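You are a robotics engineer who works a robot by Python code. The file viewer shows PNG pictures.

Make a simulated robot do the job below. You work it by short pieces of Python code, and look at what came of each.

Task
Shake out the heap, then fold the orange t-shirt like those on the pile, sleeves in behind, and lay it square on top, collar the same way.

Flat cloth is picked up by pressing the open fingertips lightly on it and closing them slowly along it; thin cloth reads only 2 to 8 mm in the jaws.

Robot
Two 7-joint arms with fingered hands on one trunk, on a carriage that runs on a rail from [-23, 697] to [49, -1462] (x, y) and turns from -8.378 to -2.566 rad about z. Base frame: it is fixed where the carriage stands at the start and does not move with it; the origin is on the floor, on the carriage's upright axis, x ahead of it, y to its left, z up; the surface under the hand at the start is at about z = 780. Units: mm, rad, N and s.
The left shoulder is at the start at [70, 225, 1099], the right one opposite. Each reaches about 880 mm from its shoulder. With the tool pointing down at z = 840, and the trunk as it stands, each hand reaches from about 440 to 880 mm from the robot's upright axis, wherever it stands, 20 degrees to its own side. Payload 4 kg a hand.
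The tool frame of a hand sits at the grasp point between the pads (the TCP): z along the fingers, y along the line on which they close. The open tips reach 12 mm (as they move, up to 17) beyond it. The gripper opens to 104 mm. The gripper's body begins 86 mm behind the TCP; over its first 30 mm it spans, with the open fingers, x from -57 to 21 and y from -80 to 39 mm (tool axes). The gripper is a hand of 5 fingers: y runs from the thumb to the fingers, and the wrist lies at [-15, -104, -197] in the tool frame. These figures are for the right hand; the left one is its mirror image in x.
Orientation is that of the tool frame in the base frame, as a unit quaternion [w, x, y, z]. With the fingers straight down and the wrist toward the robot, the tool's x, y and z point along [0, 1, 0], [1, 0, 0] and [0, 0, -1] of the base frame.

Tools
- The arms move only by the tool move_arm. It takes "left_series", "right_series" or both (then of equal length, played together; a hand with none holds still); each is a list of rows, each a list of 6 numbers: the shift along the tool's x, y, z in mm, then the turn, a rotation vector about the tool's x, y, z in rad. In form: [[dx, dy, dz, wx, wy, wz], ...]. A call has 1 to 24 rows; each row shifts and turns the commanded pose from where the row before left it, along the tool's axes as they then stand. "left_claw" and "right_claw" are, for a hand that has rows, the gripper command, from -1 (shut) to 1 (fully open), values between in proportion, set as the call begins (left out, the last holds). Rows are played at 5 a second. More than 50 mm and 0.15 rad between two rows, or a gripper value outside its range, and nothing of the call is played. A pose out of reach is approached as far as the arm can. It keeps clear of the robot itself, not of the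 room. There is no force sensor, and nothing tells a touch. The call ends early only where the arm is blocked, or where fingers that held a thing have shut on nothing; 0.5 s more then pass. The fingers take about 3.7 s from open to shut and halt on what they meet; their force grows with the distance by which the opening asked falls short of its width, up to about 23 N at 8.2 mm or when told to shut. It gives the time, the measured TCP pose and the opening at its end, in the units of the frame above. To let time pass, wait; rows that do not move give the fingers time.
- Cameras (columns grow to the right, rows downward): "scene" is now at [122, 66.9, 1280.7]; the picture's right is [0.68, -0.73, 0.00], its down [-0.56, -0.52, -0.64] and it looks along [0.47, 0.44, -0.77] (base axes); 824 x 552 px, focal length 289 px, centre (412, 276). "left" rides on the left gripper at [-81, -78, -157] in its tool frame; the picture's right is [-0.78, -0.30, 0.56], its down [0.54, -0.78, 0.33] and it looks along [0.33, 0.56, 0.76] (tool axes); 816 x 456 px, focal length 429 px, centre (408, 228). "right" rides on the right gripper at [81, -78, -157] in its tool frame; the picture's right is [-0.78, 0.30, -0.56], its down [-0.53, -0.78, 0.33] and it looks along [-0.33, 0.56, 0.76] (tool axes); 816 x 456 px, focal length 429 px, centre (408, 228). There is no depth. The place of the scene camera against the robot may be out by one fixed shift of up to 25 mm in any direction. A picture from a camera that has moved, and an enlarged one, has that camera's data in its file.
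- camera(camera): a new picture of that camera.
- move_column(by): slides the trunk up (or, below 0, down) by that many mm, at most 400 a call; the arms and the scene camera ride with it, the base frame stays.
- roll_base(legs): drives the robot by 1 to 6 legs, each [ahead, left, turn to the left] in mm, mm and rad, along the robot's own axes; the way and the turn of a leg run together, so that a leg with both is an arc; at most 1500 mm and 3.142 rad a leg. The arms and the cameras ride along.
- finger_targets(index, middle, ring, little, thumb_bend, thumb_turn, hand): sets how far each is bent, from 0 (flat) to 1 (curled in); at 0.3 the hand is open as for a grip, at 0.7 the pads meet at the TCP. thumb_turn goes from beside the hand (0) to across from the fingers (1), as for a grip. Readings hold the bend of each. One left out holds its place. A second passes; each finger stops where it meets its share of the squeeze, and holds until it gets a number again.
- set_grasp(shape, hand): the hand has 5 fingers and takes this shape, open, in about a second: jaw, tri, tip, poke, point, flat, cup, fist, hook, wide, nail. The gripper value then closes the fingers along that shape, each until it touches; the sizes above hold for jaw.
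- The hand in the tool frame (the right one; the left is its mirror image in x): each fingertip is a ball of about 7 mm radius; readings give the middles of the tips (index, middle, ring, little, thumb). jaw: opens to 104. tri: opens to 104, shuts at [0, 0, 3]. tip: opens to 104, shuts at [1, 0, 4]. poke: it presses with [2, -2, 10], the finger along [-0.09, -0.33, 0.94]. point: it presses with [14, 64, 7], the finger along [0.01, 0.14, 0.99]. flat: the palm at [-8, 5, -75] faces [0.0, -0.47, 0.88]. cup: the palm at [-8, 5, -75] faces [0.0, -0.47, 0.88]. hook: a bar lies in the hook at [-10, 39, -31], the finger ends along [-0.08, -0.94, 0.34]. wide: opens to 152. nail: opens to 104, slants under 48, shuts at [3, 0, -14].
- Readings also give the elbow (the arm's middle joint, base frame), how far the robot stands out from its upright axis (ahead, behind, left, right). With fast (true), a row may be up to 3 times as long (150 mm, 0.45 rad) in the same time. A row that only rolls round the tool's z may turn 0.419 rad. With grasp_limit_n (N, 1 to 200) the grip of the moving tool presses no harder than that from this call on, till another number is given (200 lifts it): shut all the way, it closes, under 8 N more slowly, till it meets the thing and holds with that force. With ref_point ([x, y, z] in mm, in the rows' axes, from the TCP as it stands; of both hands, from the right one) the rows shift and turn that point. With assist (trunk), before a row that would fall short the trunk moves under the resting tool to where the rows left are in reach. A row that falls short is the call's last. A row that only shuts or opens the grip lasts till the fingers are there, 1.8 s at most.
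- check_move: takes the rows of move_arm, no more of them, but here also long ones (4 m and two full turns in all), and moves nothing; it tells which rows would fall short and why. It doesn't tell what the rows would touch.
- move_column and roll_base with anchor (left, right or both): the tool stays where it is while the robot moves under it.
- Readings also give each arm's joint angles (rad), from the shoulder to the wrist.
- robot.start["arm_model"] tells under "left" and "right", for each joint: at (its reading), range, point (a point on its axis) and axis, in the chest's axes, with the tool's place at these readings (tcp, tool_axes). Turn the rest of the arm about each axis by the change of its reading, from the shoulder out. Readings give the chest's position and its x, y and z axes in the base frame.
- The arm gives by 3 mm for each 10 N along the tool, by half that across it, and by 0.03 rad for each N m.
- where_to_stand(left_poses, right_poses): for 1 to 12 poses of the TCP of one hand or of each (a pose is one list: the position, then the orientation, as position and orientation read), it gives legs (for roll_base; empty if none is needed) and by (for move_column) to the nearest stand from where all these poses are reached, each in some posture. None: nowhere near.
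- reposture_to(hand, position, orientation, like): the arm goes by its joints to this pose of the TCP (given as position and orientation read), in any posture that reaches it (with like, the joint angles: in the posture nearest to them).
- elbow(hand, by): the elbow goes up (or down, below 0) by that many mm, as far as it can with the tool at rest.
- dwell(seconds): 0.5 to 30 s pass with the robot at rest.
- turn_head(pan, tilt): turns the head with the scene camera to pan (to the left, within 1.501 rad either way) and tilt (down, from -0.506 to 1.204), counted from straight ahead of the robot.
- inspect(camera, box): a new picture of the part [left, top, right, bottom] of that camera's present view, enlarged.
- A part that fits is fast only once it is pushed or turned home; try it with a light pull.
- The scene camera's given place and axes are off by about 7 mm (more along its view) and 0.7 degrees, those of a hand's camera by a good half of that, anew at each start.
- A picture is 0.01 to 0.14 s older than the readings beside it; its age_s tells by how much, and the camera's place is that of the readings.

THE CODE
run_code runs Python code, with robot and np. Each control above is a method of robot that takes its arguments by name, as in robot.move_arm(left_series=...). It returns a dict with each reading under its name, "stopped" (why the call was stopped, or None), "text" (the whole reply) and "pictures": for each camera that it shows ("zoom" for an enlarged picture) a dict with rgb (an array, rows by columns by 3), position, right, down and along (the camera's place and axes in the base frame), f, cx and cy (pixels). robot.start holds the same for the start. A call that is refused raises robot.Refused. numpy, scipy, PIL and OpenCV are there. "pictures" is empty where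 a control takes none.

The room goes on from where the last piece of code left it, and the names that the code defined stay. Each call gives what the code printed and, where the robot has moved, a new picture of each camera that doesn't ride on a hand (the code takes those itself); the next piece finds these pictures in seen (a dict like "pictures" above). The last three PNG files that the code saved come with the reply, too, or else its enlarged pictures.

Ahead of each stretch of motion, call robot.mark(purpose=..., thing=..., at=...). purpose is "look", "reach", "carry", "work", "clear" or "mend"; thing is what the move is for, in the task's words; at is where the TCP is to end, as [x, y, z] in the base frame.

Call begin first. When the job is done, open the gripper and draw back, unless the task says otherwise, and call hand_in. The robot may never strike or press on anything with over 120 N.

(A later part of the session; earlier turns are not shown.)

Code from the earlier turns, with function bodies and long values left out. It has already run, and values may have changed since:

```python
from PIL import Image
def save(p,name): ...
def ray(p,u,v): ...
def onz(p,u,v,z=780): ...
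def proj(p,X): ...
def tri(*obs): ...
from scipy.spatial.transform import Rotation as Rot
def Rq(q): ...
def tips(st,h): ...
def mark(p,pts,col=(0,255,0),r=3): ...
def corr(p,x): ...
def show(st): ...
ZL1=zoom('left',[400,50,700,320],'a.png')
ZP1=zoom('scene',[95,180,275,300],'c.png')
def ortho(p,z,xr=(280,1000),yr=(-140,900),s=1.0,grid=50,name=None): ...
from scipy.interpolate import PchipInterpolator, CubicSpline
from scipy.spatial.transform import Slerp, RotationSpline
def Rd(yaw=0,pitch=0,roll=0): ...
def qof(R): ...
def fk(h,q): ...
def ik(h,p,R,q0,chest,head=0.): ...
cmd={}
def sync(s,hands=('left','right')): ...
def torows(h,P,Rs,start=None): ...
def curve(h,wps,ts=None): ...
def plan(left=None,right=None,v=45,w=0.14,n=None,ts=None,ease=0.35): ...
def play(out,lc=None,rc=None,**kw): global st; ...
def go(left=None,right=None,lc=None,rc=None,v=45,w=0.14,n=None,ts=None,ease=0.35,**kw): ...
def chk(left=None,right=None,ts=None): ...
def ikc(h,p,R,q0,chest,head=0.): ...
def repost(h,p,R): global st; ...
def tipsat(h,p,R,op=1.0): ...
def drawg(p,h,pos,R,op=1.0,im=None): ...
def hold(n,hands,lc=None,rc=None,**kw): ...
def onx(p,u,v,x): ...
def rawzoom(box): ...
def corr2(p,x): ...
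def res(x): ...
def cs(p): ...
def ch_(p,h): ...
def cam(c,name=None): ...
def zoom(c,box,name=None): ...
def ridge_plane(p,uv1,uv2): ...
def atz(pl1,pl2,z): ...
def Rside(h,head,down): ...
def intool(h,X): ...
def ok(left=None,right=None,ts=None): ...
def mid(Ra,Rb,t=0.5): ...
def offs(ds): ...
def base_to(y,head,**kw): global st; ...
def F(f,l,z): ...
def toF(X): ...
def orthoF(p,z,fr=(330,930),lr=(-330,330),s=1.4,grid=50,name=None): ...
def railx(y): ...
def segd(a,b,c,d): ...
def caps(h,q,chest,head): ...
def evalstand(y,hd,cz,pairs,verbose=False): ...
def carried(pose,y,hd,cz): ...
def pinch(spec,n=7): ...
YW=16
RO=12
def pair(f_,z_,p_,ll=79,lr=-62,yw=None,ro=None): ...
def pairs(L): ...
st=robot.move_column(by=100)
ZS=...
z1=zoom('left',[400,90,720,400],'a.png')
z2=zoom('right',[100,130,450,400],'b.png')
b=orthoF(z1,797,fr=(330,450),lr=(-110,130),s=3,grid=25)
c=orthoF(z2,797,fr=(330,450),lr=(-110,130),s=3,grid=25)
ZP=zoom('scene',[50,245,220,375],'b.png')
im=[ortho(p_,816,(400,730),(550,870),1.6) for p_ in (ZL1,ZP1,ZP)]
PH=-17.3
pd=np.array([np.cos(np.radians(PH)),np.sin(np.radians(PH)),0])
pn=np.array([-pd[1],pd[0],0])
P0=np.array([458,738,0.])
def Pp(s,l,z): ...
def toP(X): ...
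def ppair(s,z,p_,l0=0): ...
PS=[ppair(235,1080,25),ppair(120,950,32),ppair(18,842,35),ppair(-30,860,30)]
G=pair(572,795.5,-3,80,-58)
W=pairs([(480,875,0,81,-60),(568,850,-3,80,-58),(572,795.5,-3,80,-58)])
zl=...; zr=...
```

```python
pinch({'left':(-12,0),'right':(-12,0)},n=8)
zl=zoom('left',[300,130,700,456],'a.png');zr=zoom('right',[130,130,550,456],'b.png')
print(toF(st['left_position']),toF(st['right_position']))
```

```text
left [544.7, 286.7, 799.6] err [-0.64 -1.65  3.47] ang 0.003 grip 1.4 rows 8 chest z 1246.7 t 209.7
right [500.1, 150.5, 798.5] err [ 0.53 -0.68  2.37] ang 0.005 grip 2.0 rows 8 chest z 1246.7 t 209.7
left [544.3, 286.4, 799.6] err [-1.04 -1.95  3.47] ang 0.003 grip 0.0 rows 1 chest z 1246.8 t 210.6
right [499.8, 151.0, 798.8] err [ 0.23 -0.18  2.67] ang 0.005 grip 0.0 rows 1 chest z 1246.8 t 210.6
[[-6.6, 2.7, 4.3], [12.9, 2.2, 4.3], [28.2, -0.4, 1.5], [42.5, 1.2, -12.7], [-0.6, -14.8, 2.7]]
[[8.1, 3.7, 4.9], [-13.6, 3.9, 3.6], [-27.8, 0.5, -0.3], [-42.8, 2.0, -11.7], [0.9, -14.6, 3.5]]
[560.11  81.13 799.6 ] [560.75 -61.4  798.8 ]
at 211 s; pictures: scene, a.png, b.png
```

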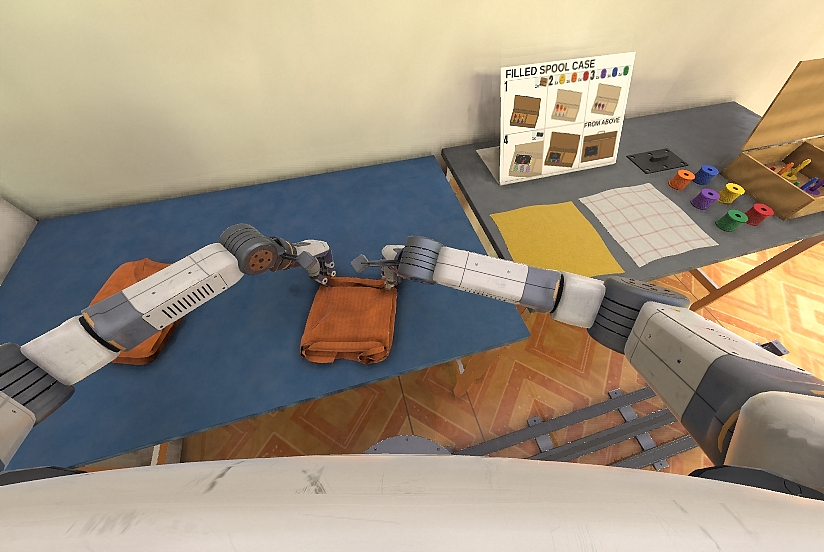

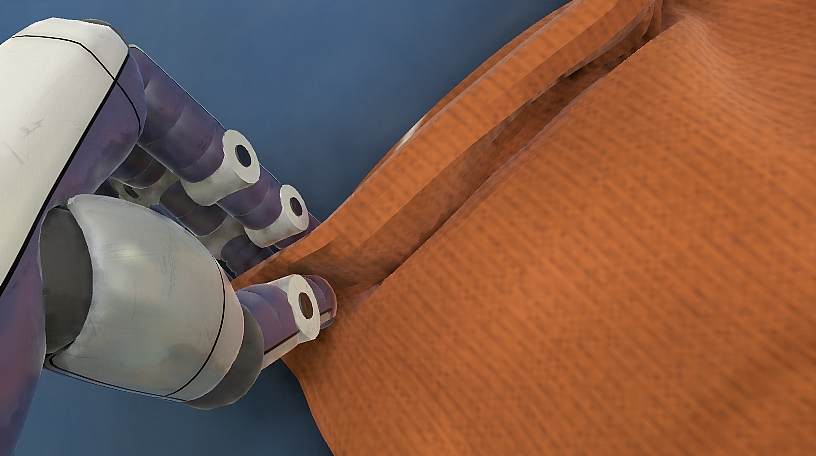

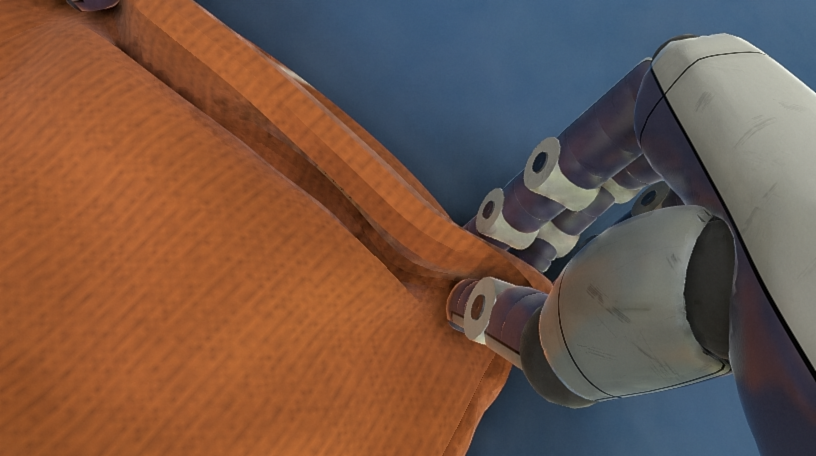

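```python
W=pairs([(556,850,0,82,-61),(530,950,8,82,-61),(505,1035,15,82,-61),(510,1080,20,82,-61)])
if ok(**W):
    robot.mark(purpose='carry',thing='the folded orange t-shirt, to the pile',at=list(Pp(18,70,842)))
    go(**W,v=26)
    zl=cam('left','a.png');zr=cam('right','b.png');ZS=zoom('scene',[220,100,480,380],'c.png')
```

```text
left [496.5, 302.0, 1081.1] err [-0.54 -1.09  1.1 ] ang 0.005 grip 0.0 rows 16 chest z 1245.4 t 216.7
right [450.4, 166.8, 1080.2] err [-1.38 -0.64  0.2 ] ang 0.007 grip 0.0 rows 16 chest z 1245.4 t 216.7
at 217 s; pictures: scene, a.png, b.png, c.png
```

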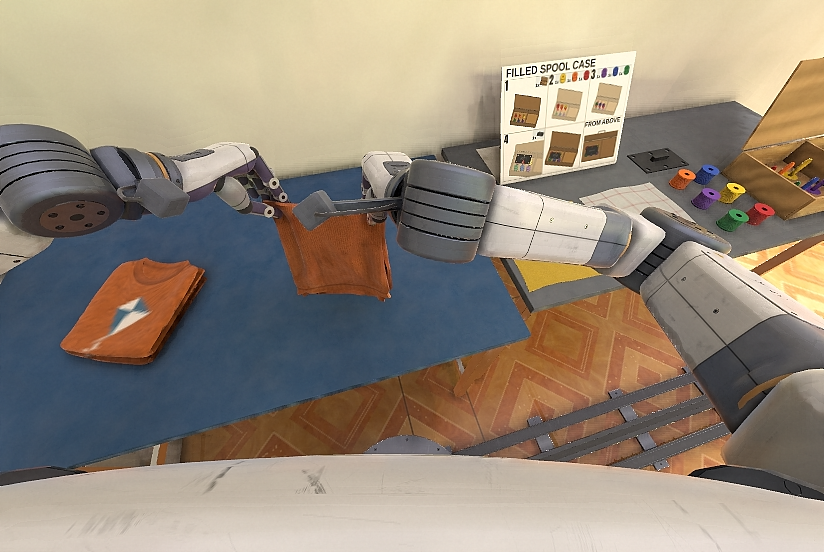

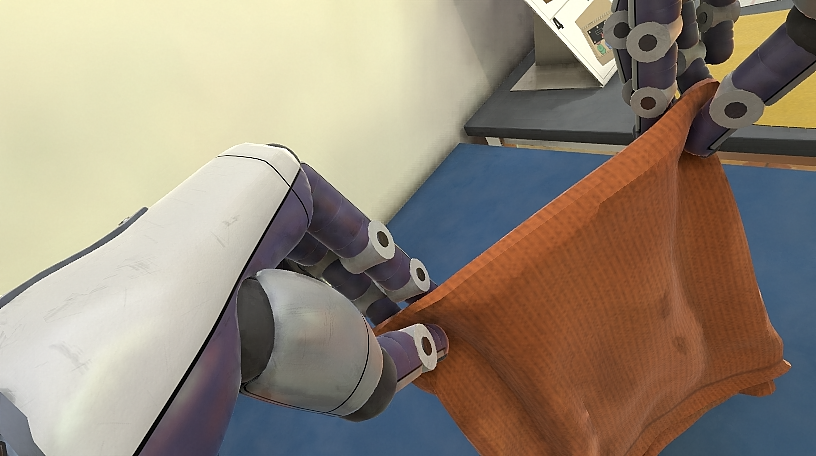

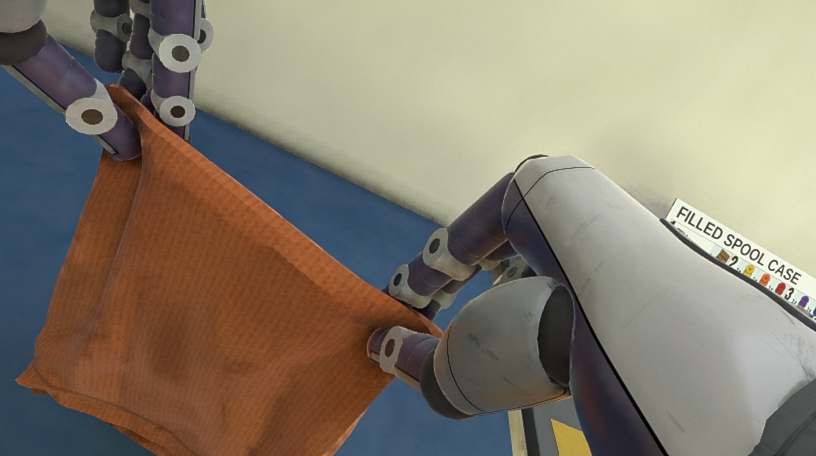

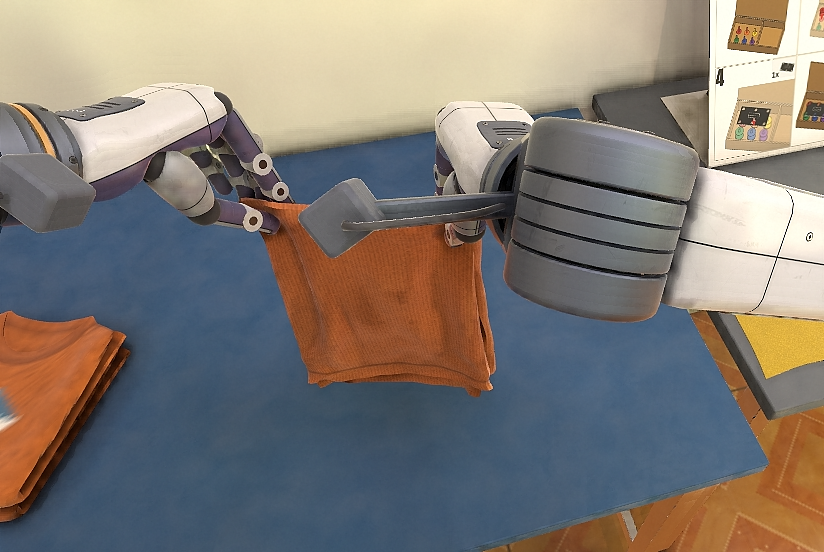

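```python
for nm,a_,b_ in [('hemL',(zr,16,380),(ZS,309,382)),('hemR',(zl,791,365),(ZS,493,388)),('lowR',(zl,772,392),(ZS,478,395))]:
    X,e=tri(a_,b_);print(nm,toF(X),e)
print(toF(st['left_position']),toF(st['right_position']))
Cc=np.array(st['chest position']);Rz=Rot.from_euler('z',np.radians(10)-st['robot x, y, heading'][2]).as_matrix()
el=np.array([railx(490),490,Cc[2]])+Rz@(np.array(st['left_elbow'])-Cc);print('left elbow after',el)
if el[1]<1000:
    base_to(490,10)
    ZP=zoom('scene',[300,130,560,400],'c.png');show(st)
```

```text
hemL [452.35  97.03 899.98] [0.7, 0.7]
hemR [462.71 -84.42 892.13] [2.0, 2.0]
lowR [461.89 -68.3  877.24] [1.6, 1.6]
[ 509.83   80.8  1081.1 ] [ 508.89  -62.04 1080.2 ]
left elbow after [  31.76 1052.32 1158.  ]
at 217 s; pictures: none, as the robot has not moved
```

```python
zl=cam('left','a.png');zr=cam('right','b.png');ZS=zoom('scene',[220,100,480,380],'c.png');print(st['left_elbow'],st['left_joint angles'])
```

```text
[261.0, 724.0, 1158.0] [0.536, 1.264, -0.515, 2.391, 0.967, -0.871, 0.756]
at 217 s; pictures: a.png, b.png, c.png
```

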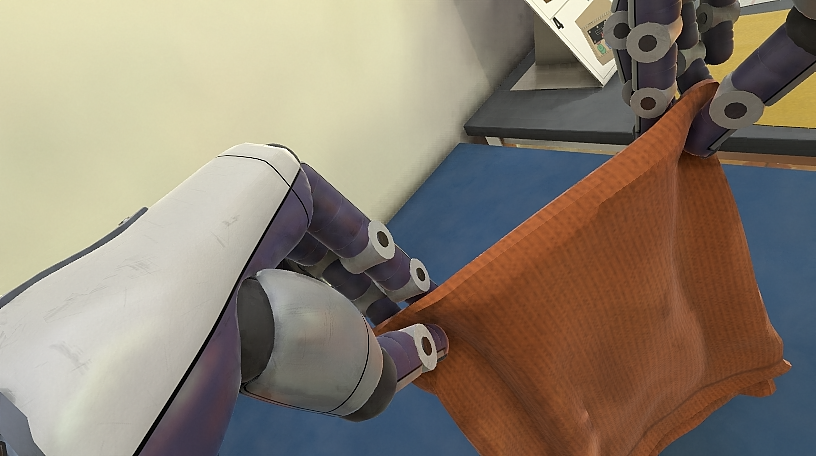

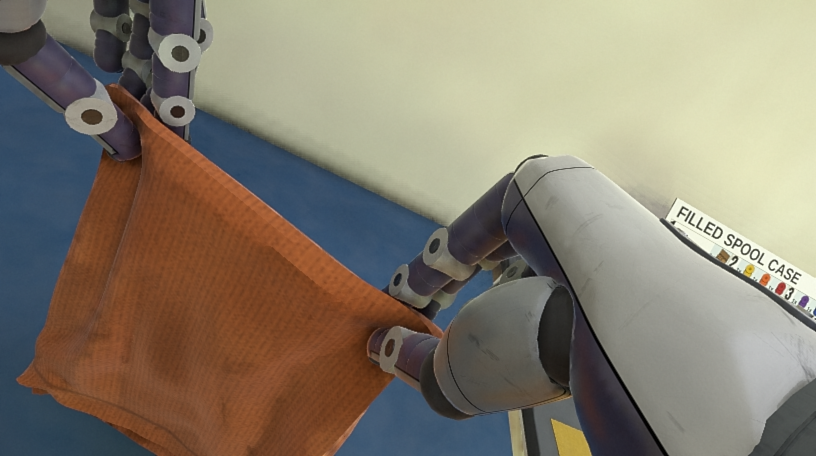

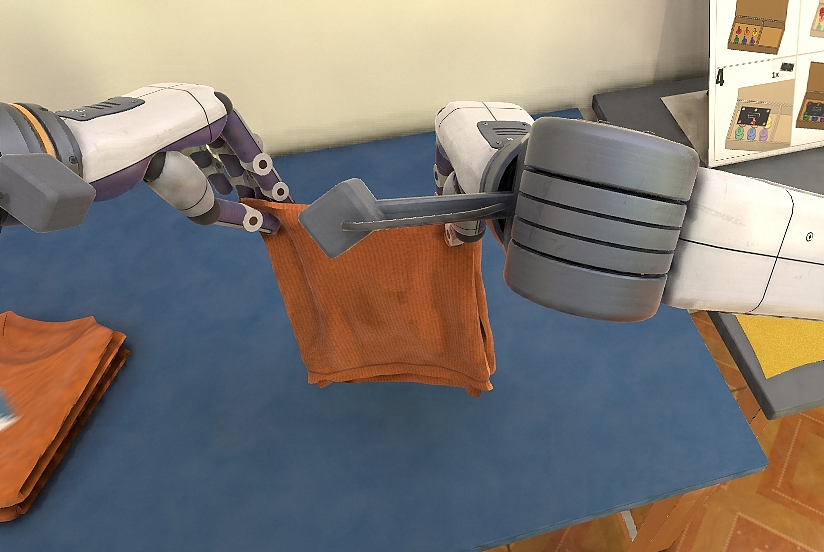

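```python
def ppair(s,z,p_,l0=0,hw_=71.5): return (Pp(s,l0+hw_,z),Rd(PH-YW,p_,-RO)),(Pp(s,l0-hw_,z),Rd(PH+YW,p_,RO))
def ppairs(L):
    P=[ppair(*x) for x in L];return dict(left=[p[0] for p in P],right=[p[1] for p in P])
a,b=[carried(x,480,8,st['chest position'][2]) for x in ppair(265,1075,42)];print(a[0],b[0])
if ok(left=[a],right=[b]):
    go(left=[a],right=[b],v=30)
    Cc=np.array(st['chest position']);Rz=Rot.from_euler('z',np.radians(8)-st['robot x, y, heading'][2]).as_matrix()
    el=np.array([railx(480),480,Cc[2]])+Rz@(np.array(st['left_elbow'])-Cc);print('left elbow after',el)
    if el[1]<990:
        base_to(480,8)
        zl=cam('left','a.png');zr=cam('right','b.png');ZS=zoom('scene',[250,110,510,370],'c.png');show(st)
```

```text
[ 779.36  183.29 1075.  ] [ 689.72   71.87 1075.  ]
left [779.4, 184.0, 1075.7] err [0.04 0.71 0.7 ] ang 0.008 grip 0.0 rows 14 chest z 1245.4 t 220.8
right [688.4, 71.9, 1077.2] err [-1.32  0.03  2.2 ] ang 0.005 grip 0.0 rows 14 chest z 1245.4 t 220.8
left elbow after [ 275.44  882.06 1091.  ]
[-22.053506888101165, 253.42363766668288, 0.3756263401595463] None [-17.2, 479.9, 0.141] [-15.4, 481.5, 1245.3] 223.2
time 223.2
stopped None
left_position [731.5, 733.5, 1075.1]
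left_orientation [0.359, 0.832, 0.414, 0.084]
left_grip_width 0.0
right_position [688.7, 595.5, 1076.4]
right_orientation [0.188, 0.636, 0.677, 0.319]
right_grip_width 0.0
left_joint angles [1.0, 0.436, -0.553, 0.979, 1.796, -0.815, -0.909]
right_joint angles [1.121, 0.272, -1.274, 1.578, -0.192, -1.236, 1.494]
left_elbow [273.0, 884.0, 1091.0]
right_elbow [394.0, 237.0, 1106.0]
robot x, y, heading [-17.2, 479.9, 0.141]
chest position [-15.4, 481.5, 1245.3]
at 224 s; pictures: scene, a.png, b.png, c.png
```

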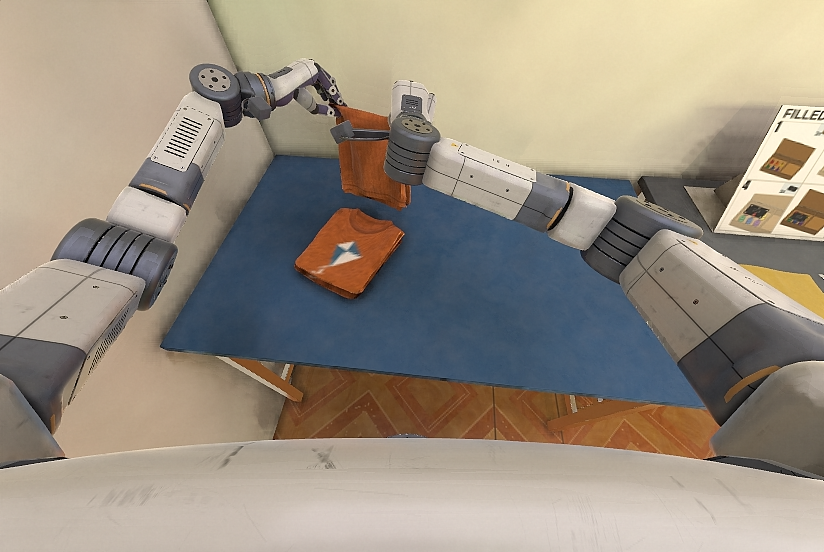

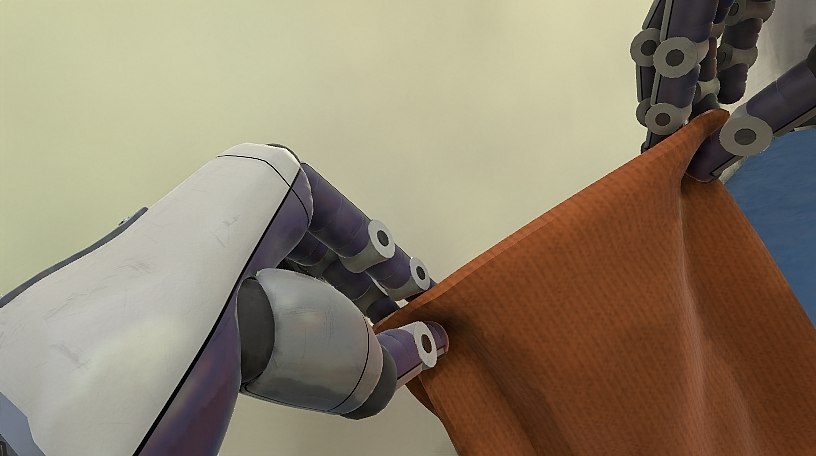

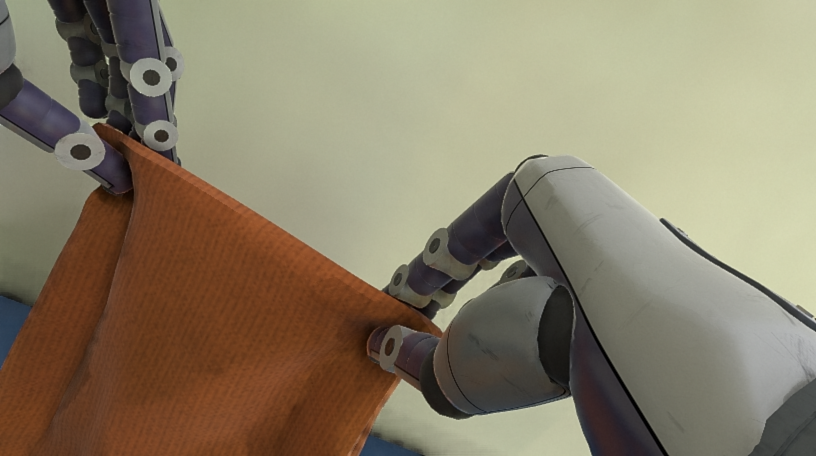

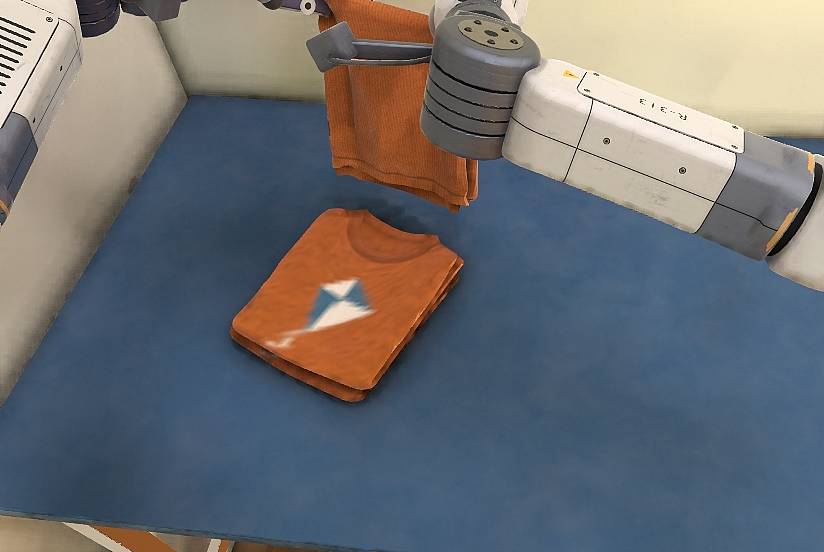

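```python
Z1=zoom('scene',[320,150,430,235],'a.png')
def orthoP(p,z,fr=(-60,300),lr=(-150,150),s=2.2,grid=25,name=None):
    q=dict(p);M=np.array([pd,pn,[0,0,1]])
    q['position']=M@(p['position']-P0)
    for k in('right','down','along'):q[k]=M@p[k]
    return ortho(q,z,fr,lr,s,grid,name)
Z2=zoom('scene',[270,190,430,315])
Image.fromarray(np.hstack([orthoP(Z2,816),orthoP(ZL1,816)])).save('b.png')
print(toP(st['left_position']),toP(st['right_position']))
for nm,uv in dict(hemL=(332,172),hemR=(470,205),low=(458,212)).items():
    print(nm,[toP(onz(ZS,*uv,z_)) for z_ in (865,880,895)])
```

```text
[ 262.47   77.04 1075.1 ] [ 262.64  -67.45 1076.4 ]
hemL [array([229.01,  96.35, 865.  ]), array([215.32,  84.11, 880.  ]), array([201.63,  71.87, 895.  ])]
hemR [array([250.95, -88.91, 865.  ]), array([236.64, -95.91, 880.  ]), array([ 222.33, -102.92,  895.  ])]
low [array([233.78, -80.96, 865.  ]), array([219.95, -88.19, 880.  ]), array([206.13, -95.42, 895.  ])]
at 225 s; pictures: a.png, b.png
```

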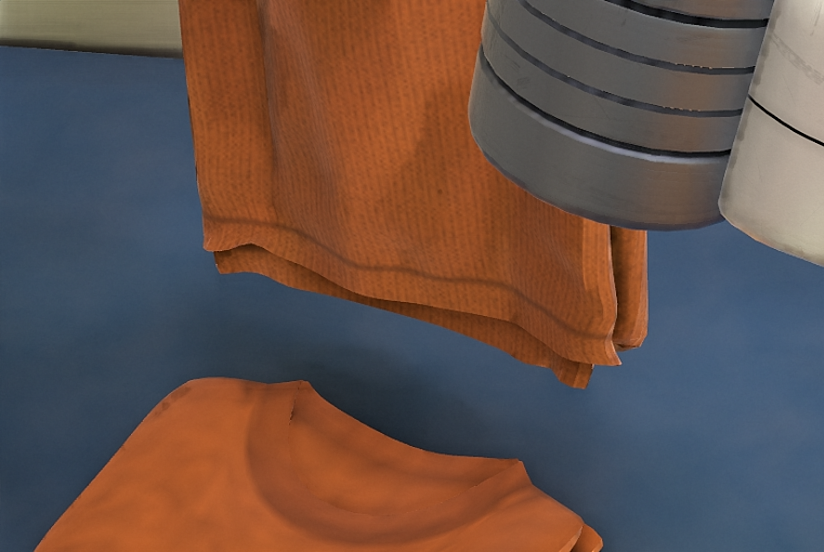

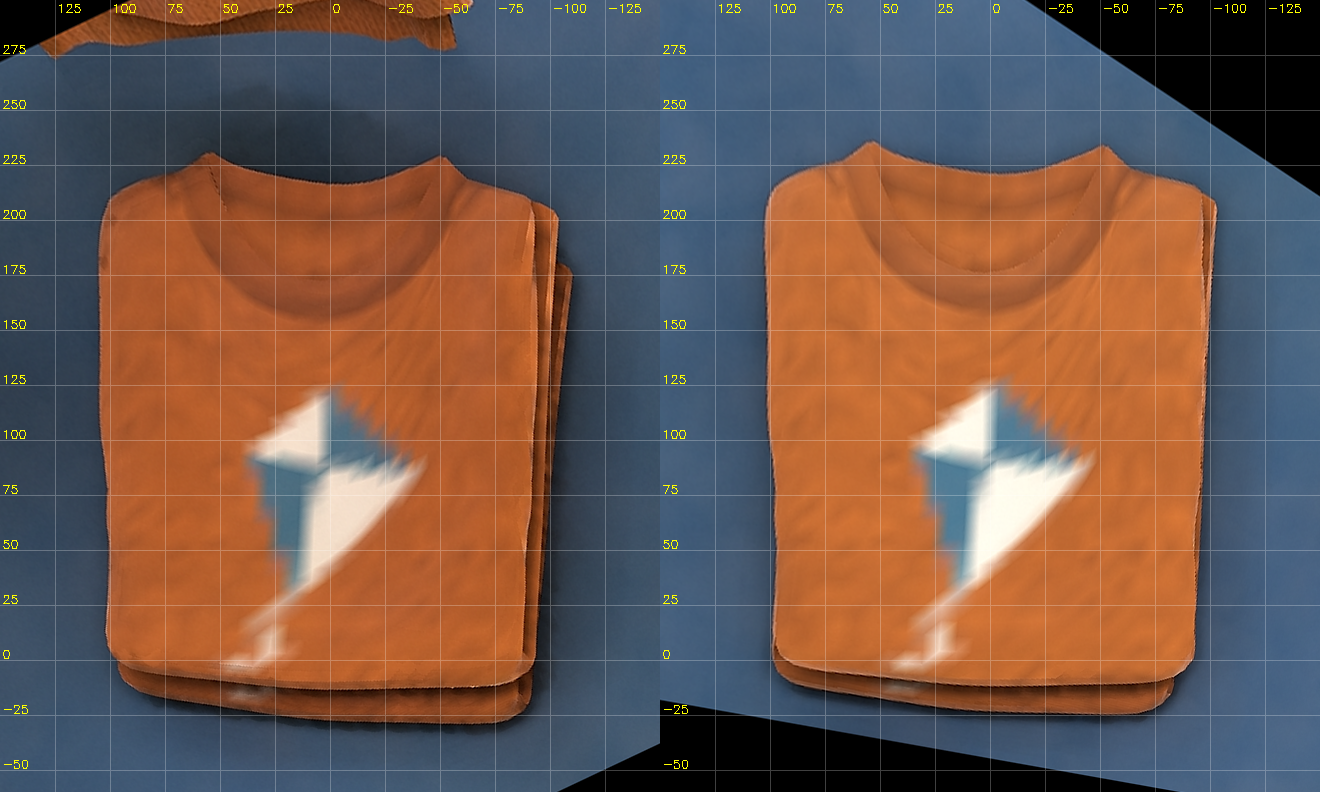

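```python
W=ppairs([(280,1045,42,3),(278,1012,42,3),(235,1001,42,3),(185,988,42,3),(135,960,42,3)])
W2=ppairs([(80,908,42,3),(38,866,41,3),(22,846,40,3)])
if ok(left=W['left']+W2['left'],right=W['right']+W2['right']):
    robot.mark(purpose='carry',thing='the folded orange t-shirt, onto the pile',at=list(Pp(20,74,843)))
    go(**W,v=20)
    print(st['left_elbow'])
    zl=cam('left','a.png');zr=cam('right','b.png');ZS=zoom('scene',[250,130,470,340],'c.png')
```

```text
Traceback (most recent call last):
  File "code105", line 4, in <module>
    if ok(left=W['left']+W2['left'],right=W['right']+W2['right']):
       ~~^^^^^^^^^^^^^^^^^^^^^^^^^^^^^^^^^^^^^^^^^^^^^^^^^^^^^^^^
  File "code34", line 3, in ok
    out=plan(left,right,v=90,w=0.3,ts=ts,ease=0)
  File "code8", line 48, in plan
    out={h:c(s) for h,c in cv.items()}
           ~^^^
  File "code8", line 43, in <lambda>
    return lambda s:(fp(s),fr(np.clip(s,0,1)).as_matrix())
                           ~~^^^^^^^^^^^^^^^^
ValueError: Interpolation times must be within the range [0.0, 0.9999999999999999], both inclusive.
at 225 s; pictures: none, as the robot has not moved
```

```python
def curve(h,wps,ts=None):
    P=[cmd[h][0]];Rs=[cmd[h][1]]
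    for w in wps:
        P.append(np.array(w[0],float));Rs.append(Rs[-1] if w[1] is None else w[1])
    P=np.array(P);RR=Rot.from_matrix(np.array(Rs))
    d=np.maximum(np.linalg.norm(np.diff(P,axis=0),axis=1)/50,(RR[:-1].inv()*RR[1:]).magnitude()/0.15)+1e-3
    t=np.r_[0,np.cumsum(d)]/d.sum() if ts is None else np.r_[0,ts];t[-1]=1.0
    fp=PchipInterpolator(t,P) if len(P)>2 else (lambda s:P[0]+np.outer(s,P[1]-P[0]))
    fr=Slerp(t,RR)
    return lambda s:(fp(s),fr(np.clip(s,0,1)).as_matrix())
if ok(left=W['left']+W2['left'],right=W['right']+W2['right']):
    robot.mark(purpose='carry',thing='the folded orange t-shirt, onto the pile',at=list(Pp(20,74,843)))
    go(**W,v=20,ts=[.16,.32,.53,.75,1])
    print(st['left_elbow'])
    zl=cam('left','a.png');zr=cam('right','b.png');ZS=zoom('scene',[250,130,470,340],'c.png')
```

```text
left [609.3, 767.8, 960.4] err [ 0.25 -1.18  0.4 ] ang 0.005 grip 0.0 rows 17 chest z 1245.6 t 229.2
right [566.5, 631.5, 960.2] err [-0.02 -0.95  0.2 ] ang 0.005 grip 0.0 rows 17 chest z 1245.6 t 229.2
[148.0, 926.0, 1012.0]
at 230 s; pictures: scene, a.png, b.png, c.png
```

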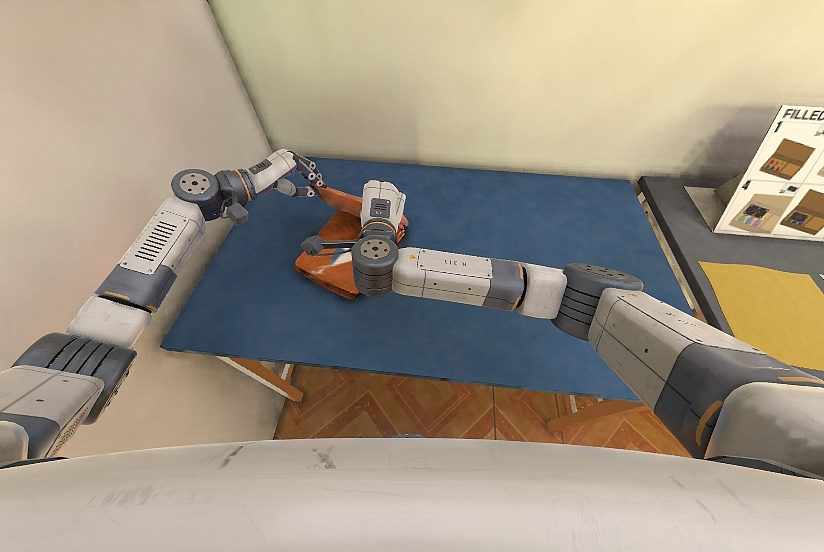

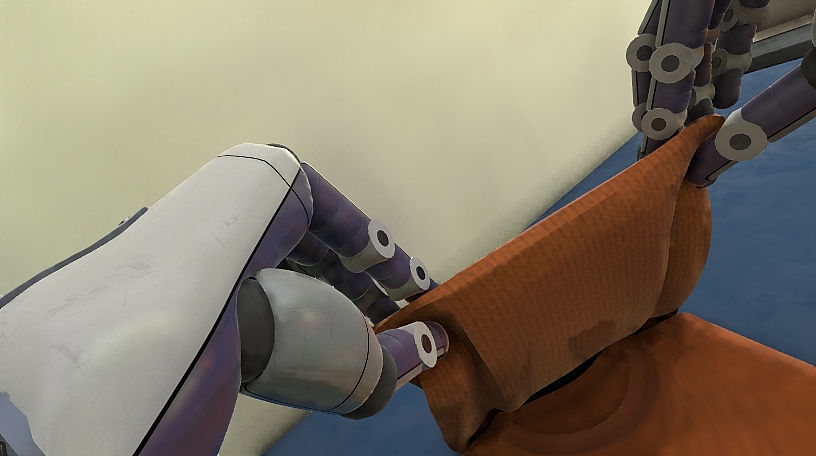

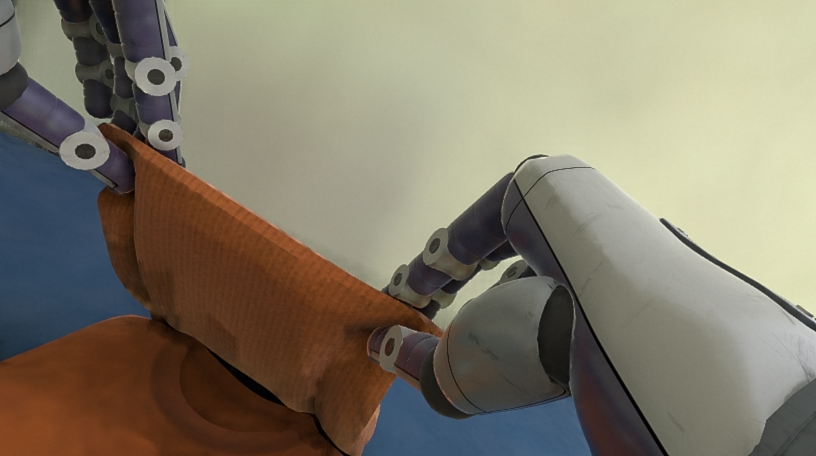

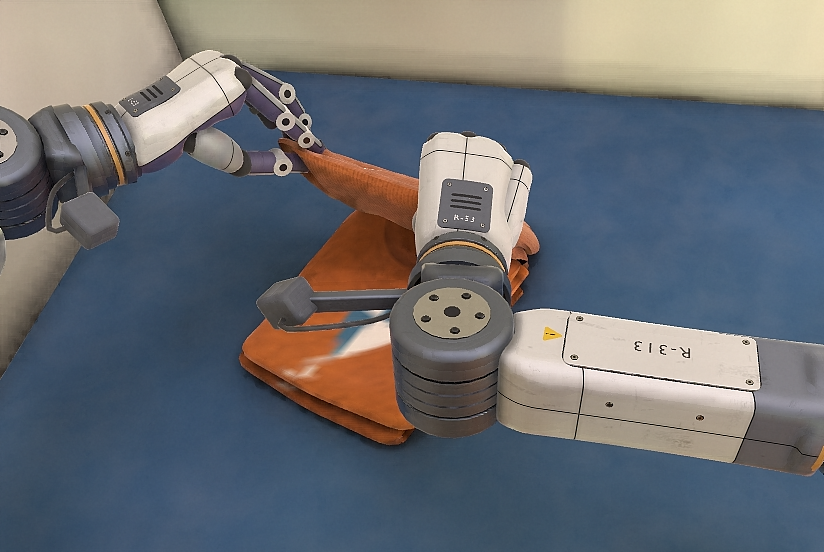

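```python
go(**W2,v=18)
print(st['left_elbow'])
zl=cam('left','a.png');zr=cam('right','b.png');ZS=zoom('scene',[260,170,440,340],'c.png')
```

```text
left [501.5, 801.8, 847.0] err [ 0.34 -0.79  1.  ] ang 0.008 grip 0.0 rows 12 chest z 1245.2 t 232.3
right [458.4, 665.1, 846.4] err [-0.23 -0.96  0.4 ] ang 0.005 grip 0.0 rows 12 chest z 1245.2 t 232.3
[49.0, 923.0, 979.0]
at 232 s; pictures: scene, a.png, b.png, c.png
```

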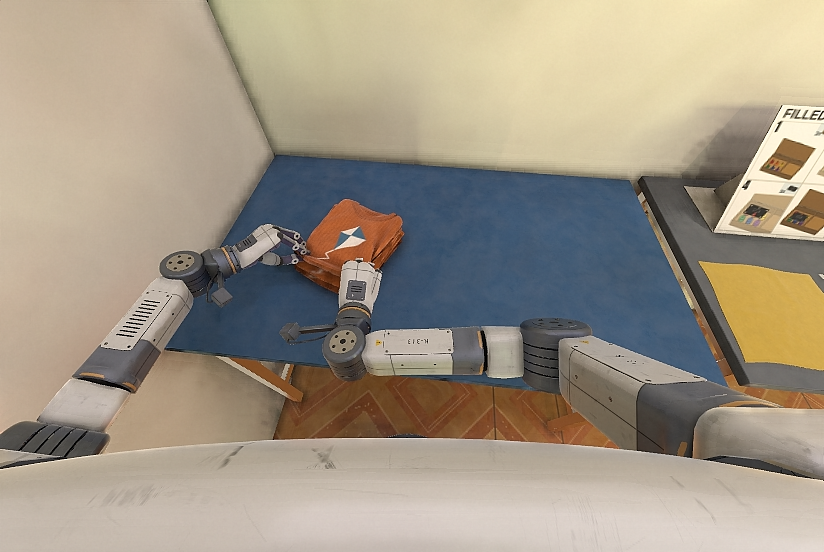

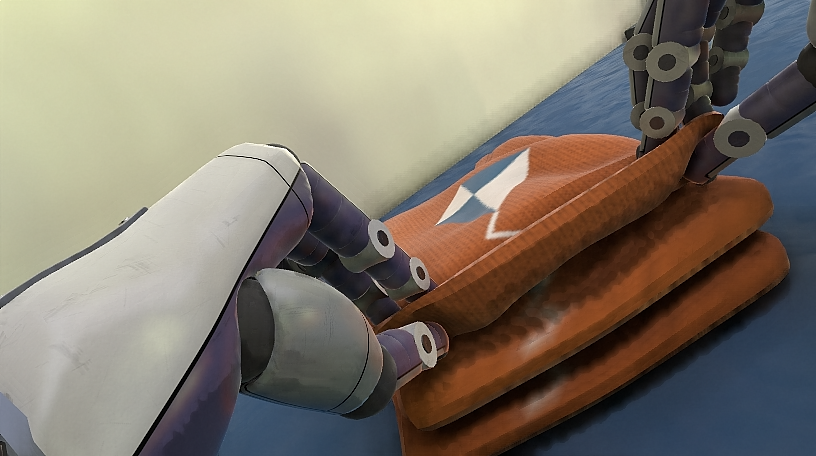

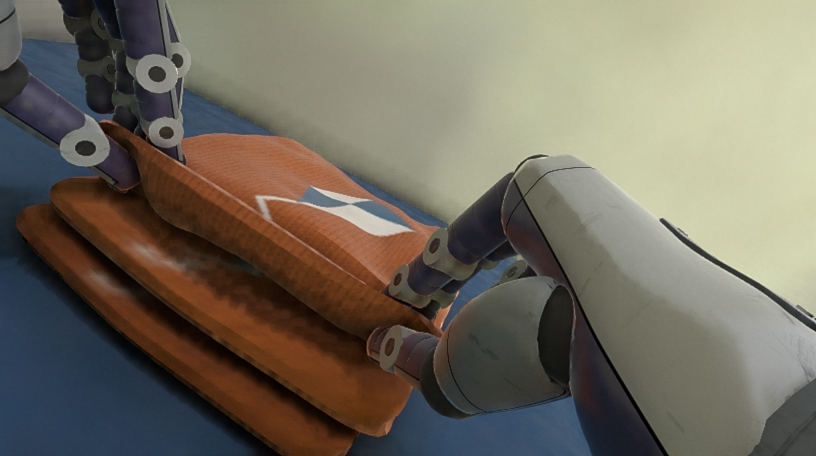

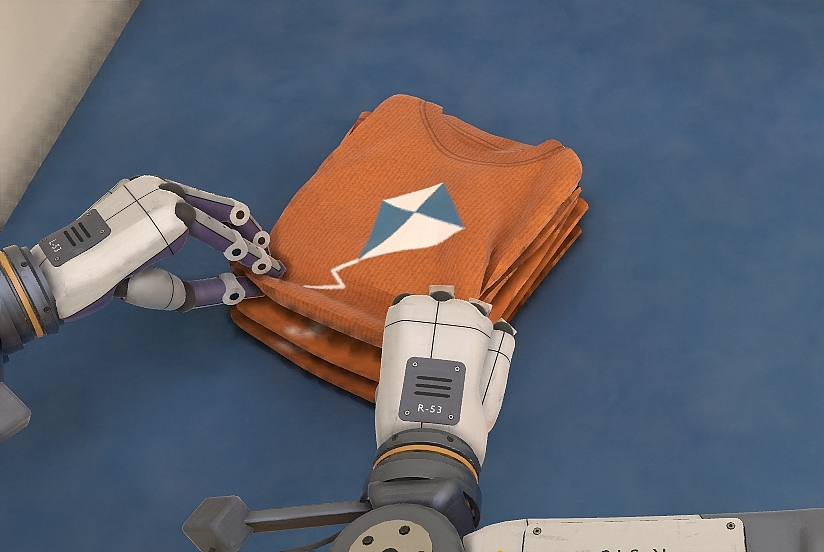

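```python
X,e=tri((zl,479,192),(ZS,415,212));print('kite',toP(X),e)
X2,e=tri((zl,528,147),(ZS,443,182));print('kite top',toP(X2),e)
X2,e=tri((zl,437,223),(ZS,381,199));print('kite left',toP(X2),e)
Image.fromarray(np.hstack([orthoP(ZS,838),orthoP(Z2,816)])).save('b.png')
for uv in [(282,270),(300,200),(345,140),(365,113),(395,96),(440,105),(556,140),(582,165),(578,187),(490,280)]: print(uv,toP(onz(ZS,*uv,828)),toP(onz(ZS,*uv,840)))
```

```text
kite [110.85  -2.71 852.28] [1.7, 1.7]
kite top [115.18 -35.26 872.95] [18.4, 18.4]
kite left [114.03  30.87 848.25] [1.4, 1.4]
(282, 270) [ 35.59  74.68 828.  ] [ 29.44  65.97 840.  ]
(300, 200) [100.02 104.1  828.  ] [ 92.51  94.77 840.  ]
(345, 140) [171.76 109.55 828.  ] [162.73 100.11 840.  ]
(365, 113) [206.31 112.38 828.  ] [196.55 102.88 840.  ]
(395, 96) [235.4  100.52 828.  ] [225.02  91.27 840.  ]
(440, 105) [242.56  59.26 828.  ] [232.03  50.89 840.  ]
(556, 140) [248.07 -50.79 828.  ] [237.43 -56.85 840.  ]
(582, 165) [231.64 -83.3  828.  ] [221.34 -88.67 840.  ]
(578, 187) [208.33 -91.15 828.  ] [198.53 -96.35 840.  ]
(490, 280) [ 95.04 -72.92 828.  ] [ 87.64 -78.51 840.  ]
at 232 s; pictures: b.png
```

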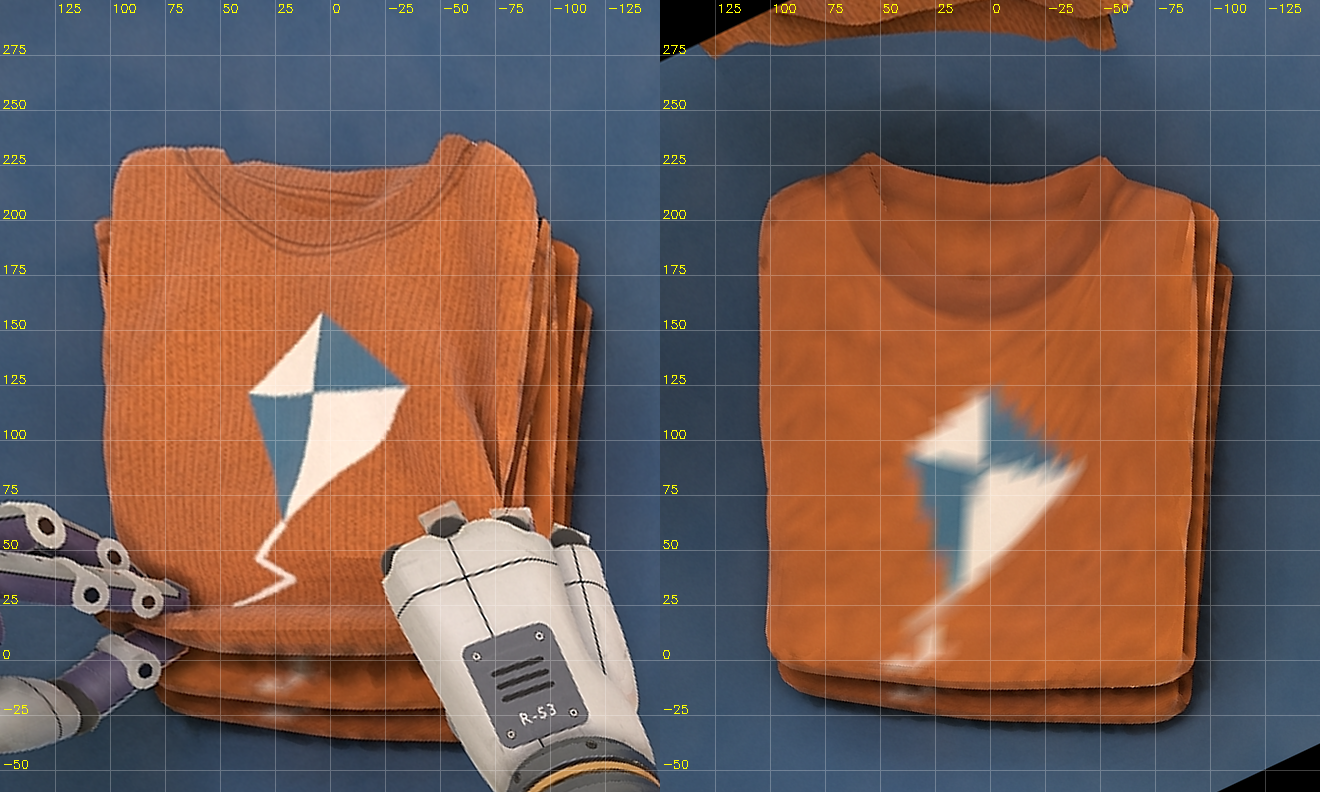

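```python
go(**ppairs([(5,842,40,4)]),n=4)
ZS=zoom('scene',[260,170,440,340]);a=orthoP(ZS,838)
robot.mark(purpose='clear',thing='the folded orange t-shirt',at=list(Pp(-50,85,860)))
go(left=[(cmd['left'][0]+[0,0,3],None)],right=[(cmd['right'][0]+[0,0,3],None)],n=5,lc=-0.45,rc=-0.45)
hold(1,['left','right'],lc=-0.45,rc=-0.45)
W=ppairs([(-28,845,40,4,76),(-58,858,36,4,84),(-75,905,25,4,100)])
if ok(**W):
    go(**W,v=18)
    print(st['left_elbow'])
    zl=cam('left','a.png');zr=cam('right','b.png');ZS=zoom('scene',[260,170,440,340],'c.png')
```

```text
left [486.2, 806.8, 843.5] err [ 0.97 -1.8   1.5 ] ang 0.010 grip 0.0 rows 4 chest z 1245.2 t 233.7
right [442.9, 671.0, 843.2] err [ 0.2  -1.07  1.2 ] ang 0.004 grip 0.0 rows 4 chest z 1245.2 t 233.7
left [485.4, 807.5, 845.0] err [ 0.17 -1.1   0.  ] ang 0.005 grip 29.8 rows 5 chest z 1245.2 t 235.7
right [442.5, 671.0, 845.1] err [-0.2  -1.07  0.1 ] ang 0.004 grip 28.2 rows 5 chest z 1245.2 t 235.7
left [485.4, 807.7, 845.0] err [ 0.17 -0.9   0.  ] ang 0.004 grip 29.8 rows 1 chest z 1245.2 t 236.0
right [442.6, 671.0, 845.2] err [-0.1  -1.07  0.2 ] ang 0.004 grip 28.2 rows 1 chest z 1245.2 t 236.0
left [416.9, 853.3, 906.7] err [-0.42 -6.3   1.7 ] ang 0.004 grip 29.6 rows 10 chest z 1245.5 t 239.4
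right [357.5, 667.9, 904.9] err [-0.34 -0.75 -0.1 ] ang 0.007 grip 28.2 rows 10 chest z 1245.5 t 239.4
[-16.0, 1008.0, 1080.0]
at 239 s; pictures: scene, a.png, b.png, c.png
```

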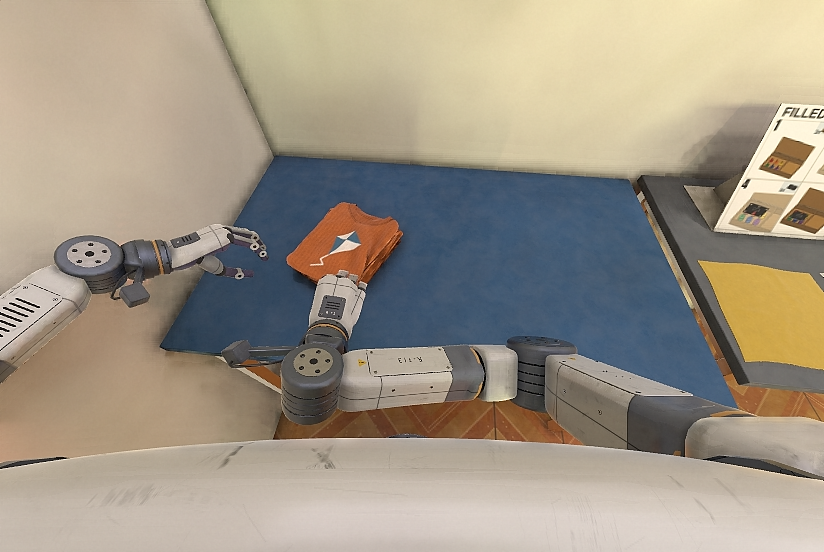

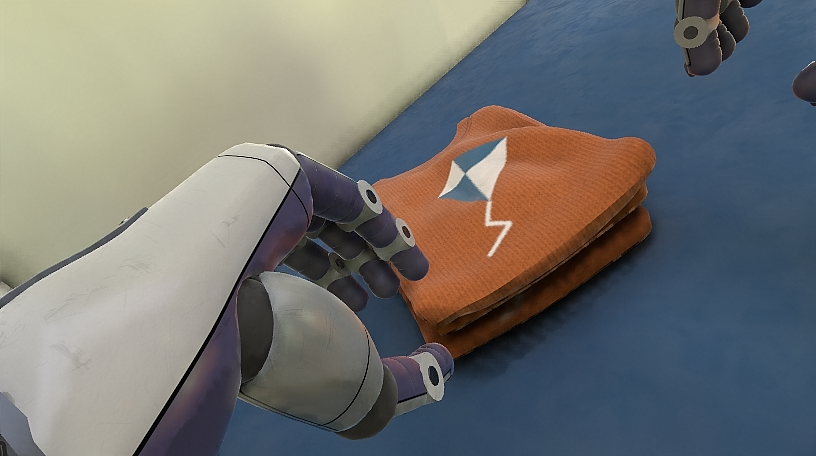

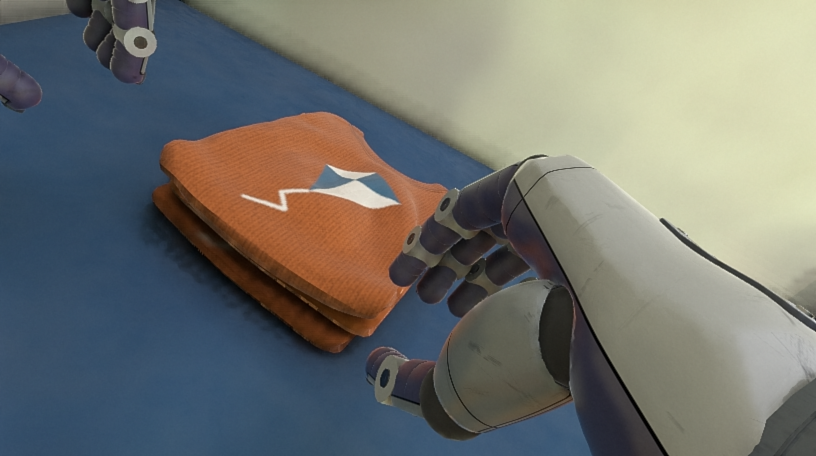

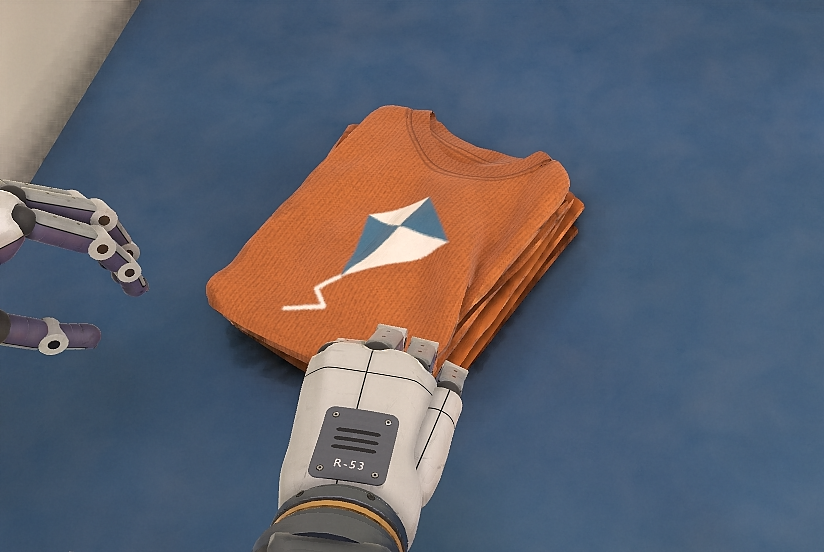

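```python
before=np.array(st['left_position'])-np.array(st['chest position']);cmd_before=cmd['left'][0]-np.array(st['chest position'])
robot.mark(purpose='clear',thing='the pile and the left wall',at=[422,660,905])
base_to(290,np.degrees(st['robot x, y, heading'][2]))
print(before,cmd_before,np.array(st['left_position'])-np.array(st['chest position']),st['left_elbow'])
zl=cam('left','a.png');zr=cam('right','b.png');ZS=zoom('scene',[170,170,390,340],'c.png')
```

```text
[-19.10451577604384, -189.19273676708065, 0.0] None [-9.3, 291.6, 0.145] [-9.9, 293.1, 1245.4] 241.6
[ 433.   378.5 -338.8] [ 433.42  384.8  -340.5 ] [ 433.8  376.5 -340.8] [-9.0, 820.0, 1081.0]
at 242 s; pictures: scene, a.png, b.png, c.png
```

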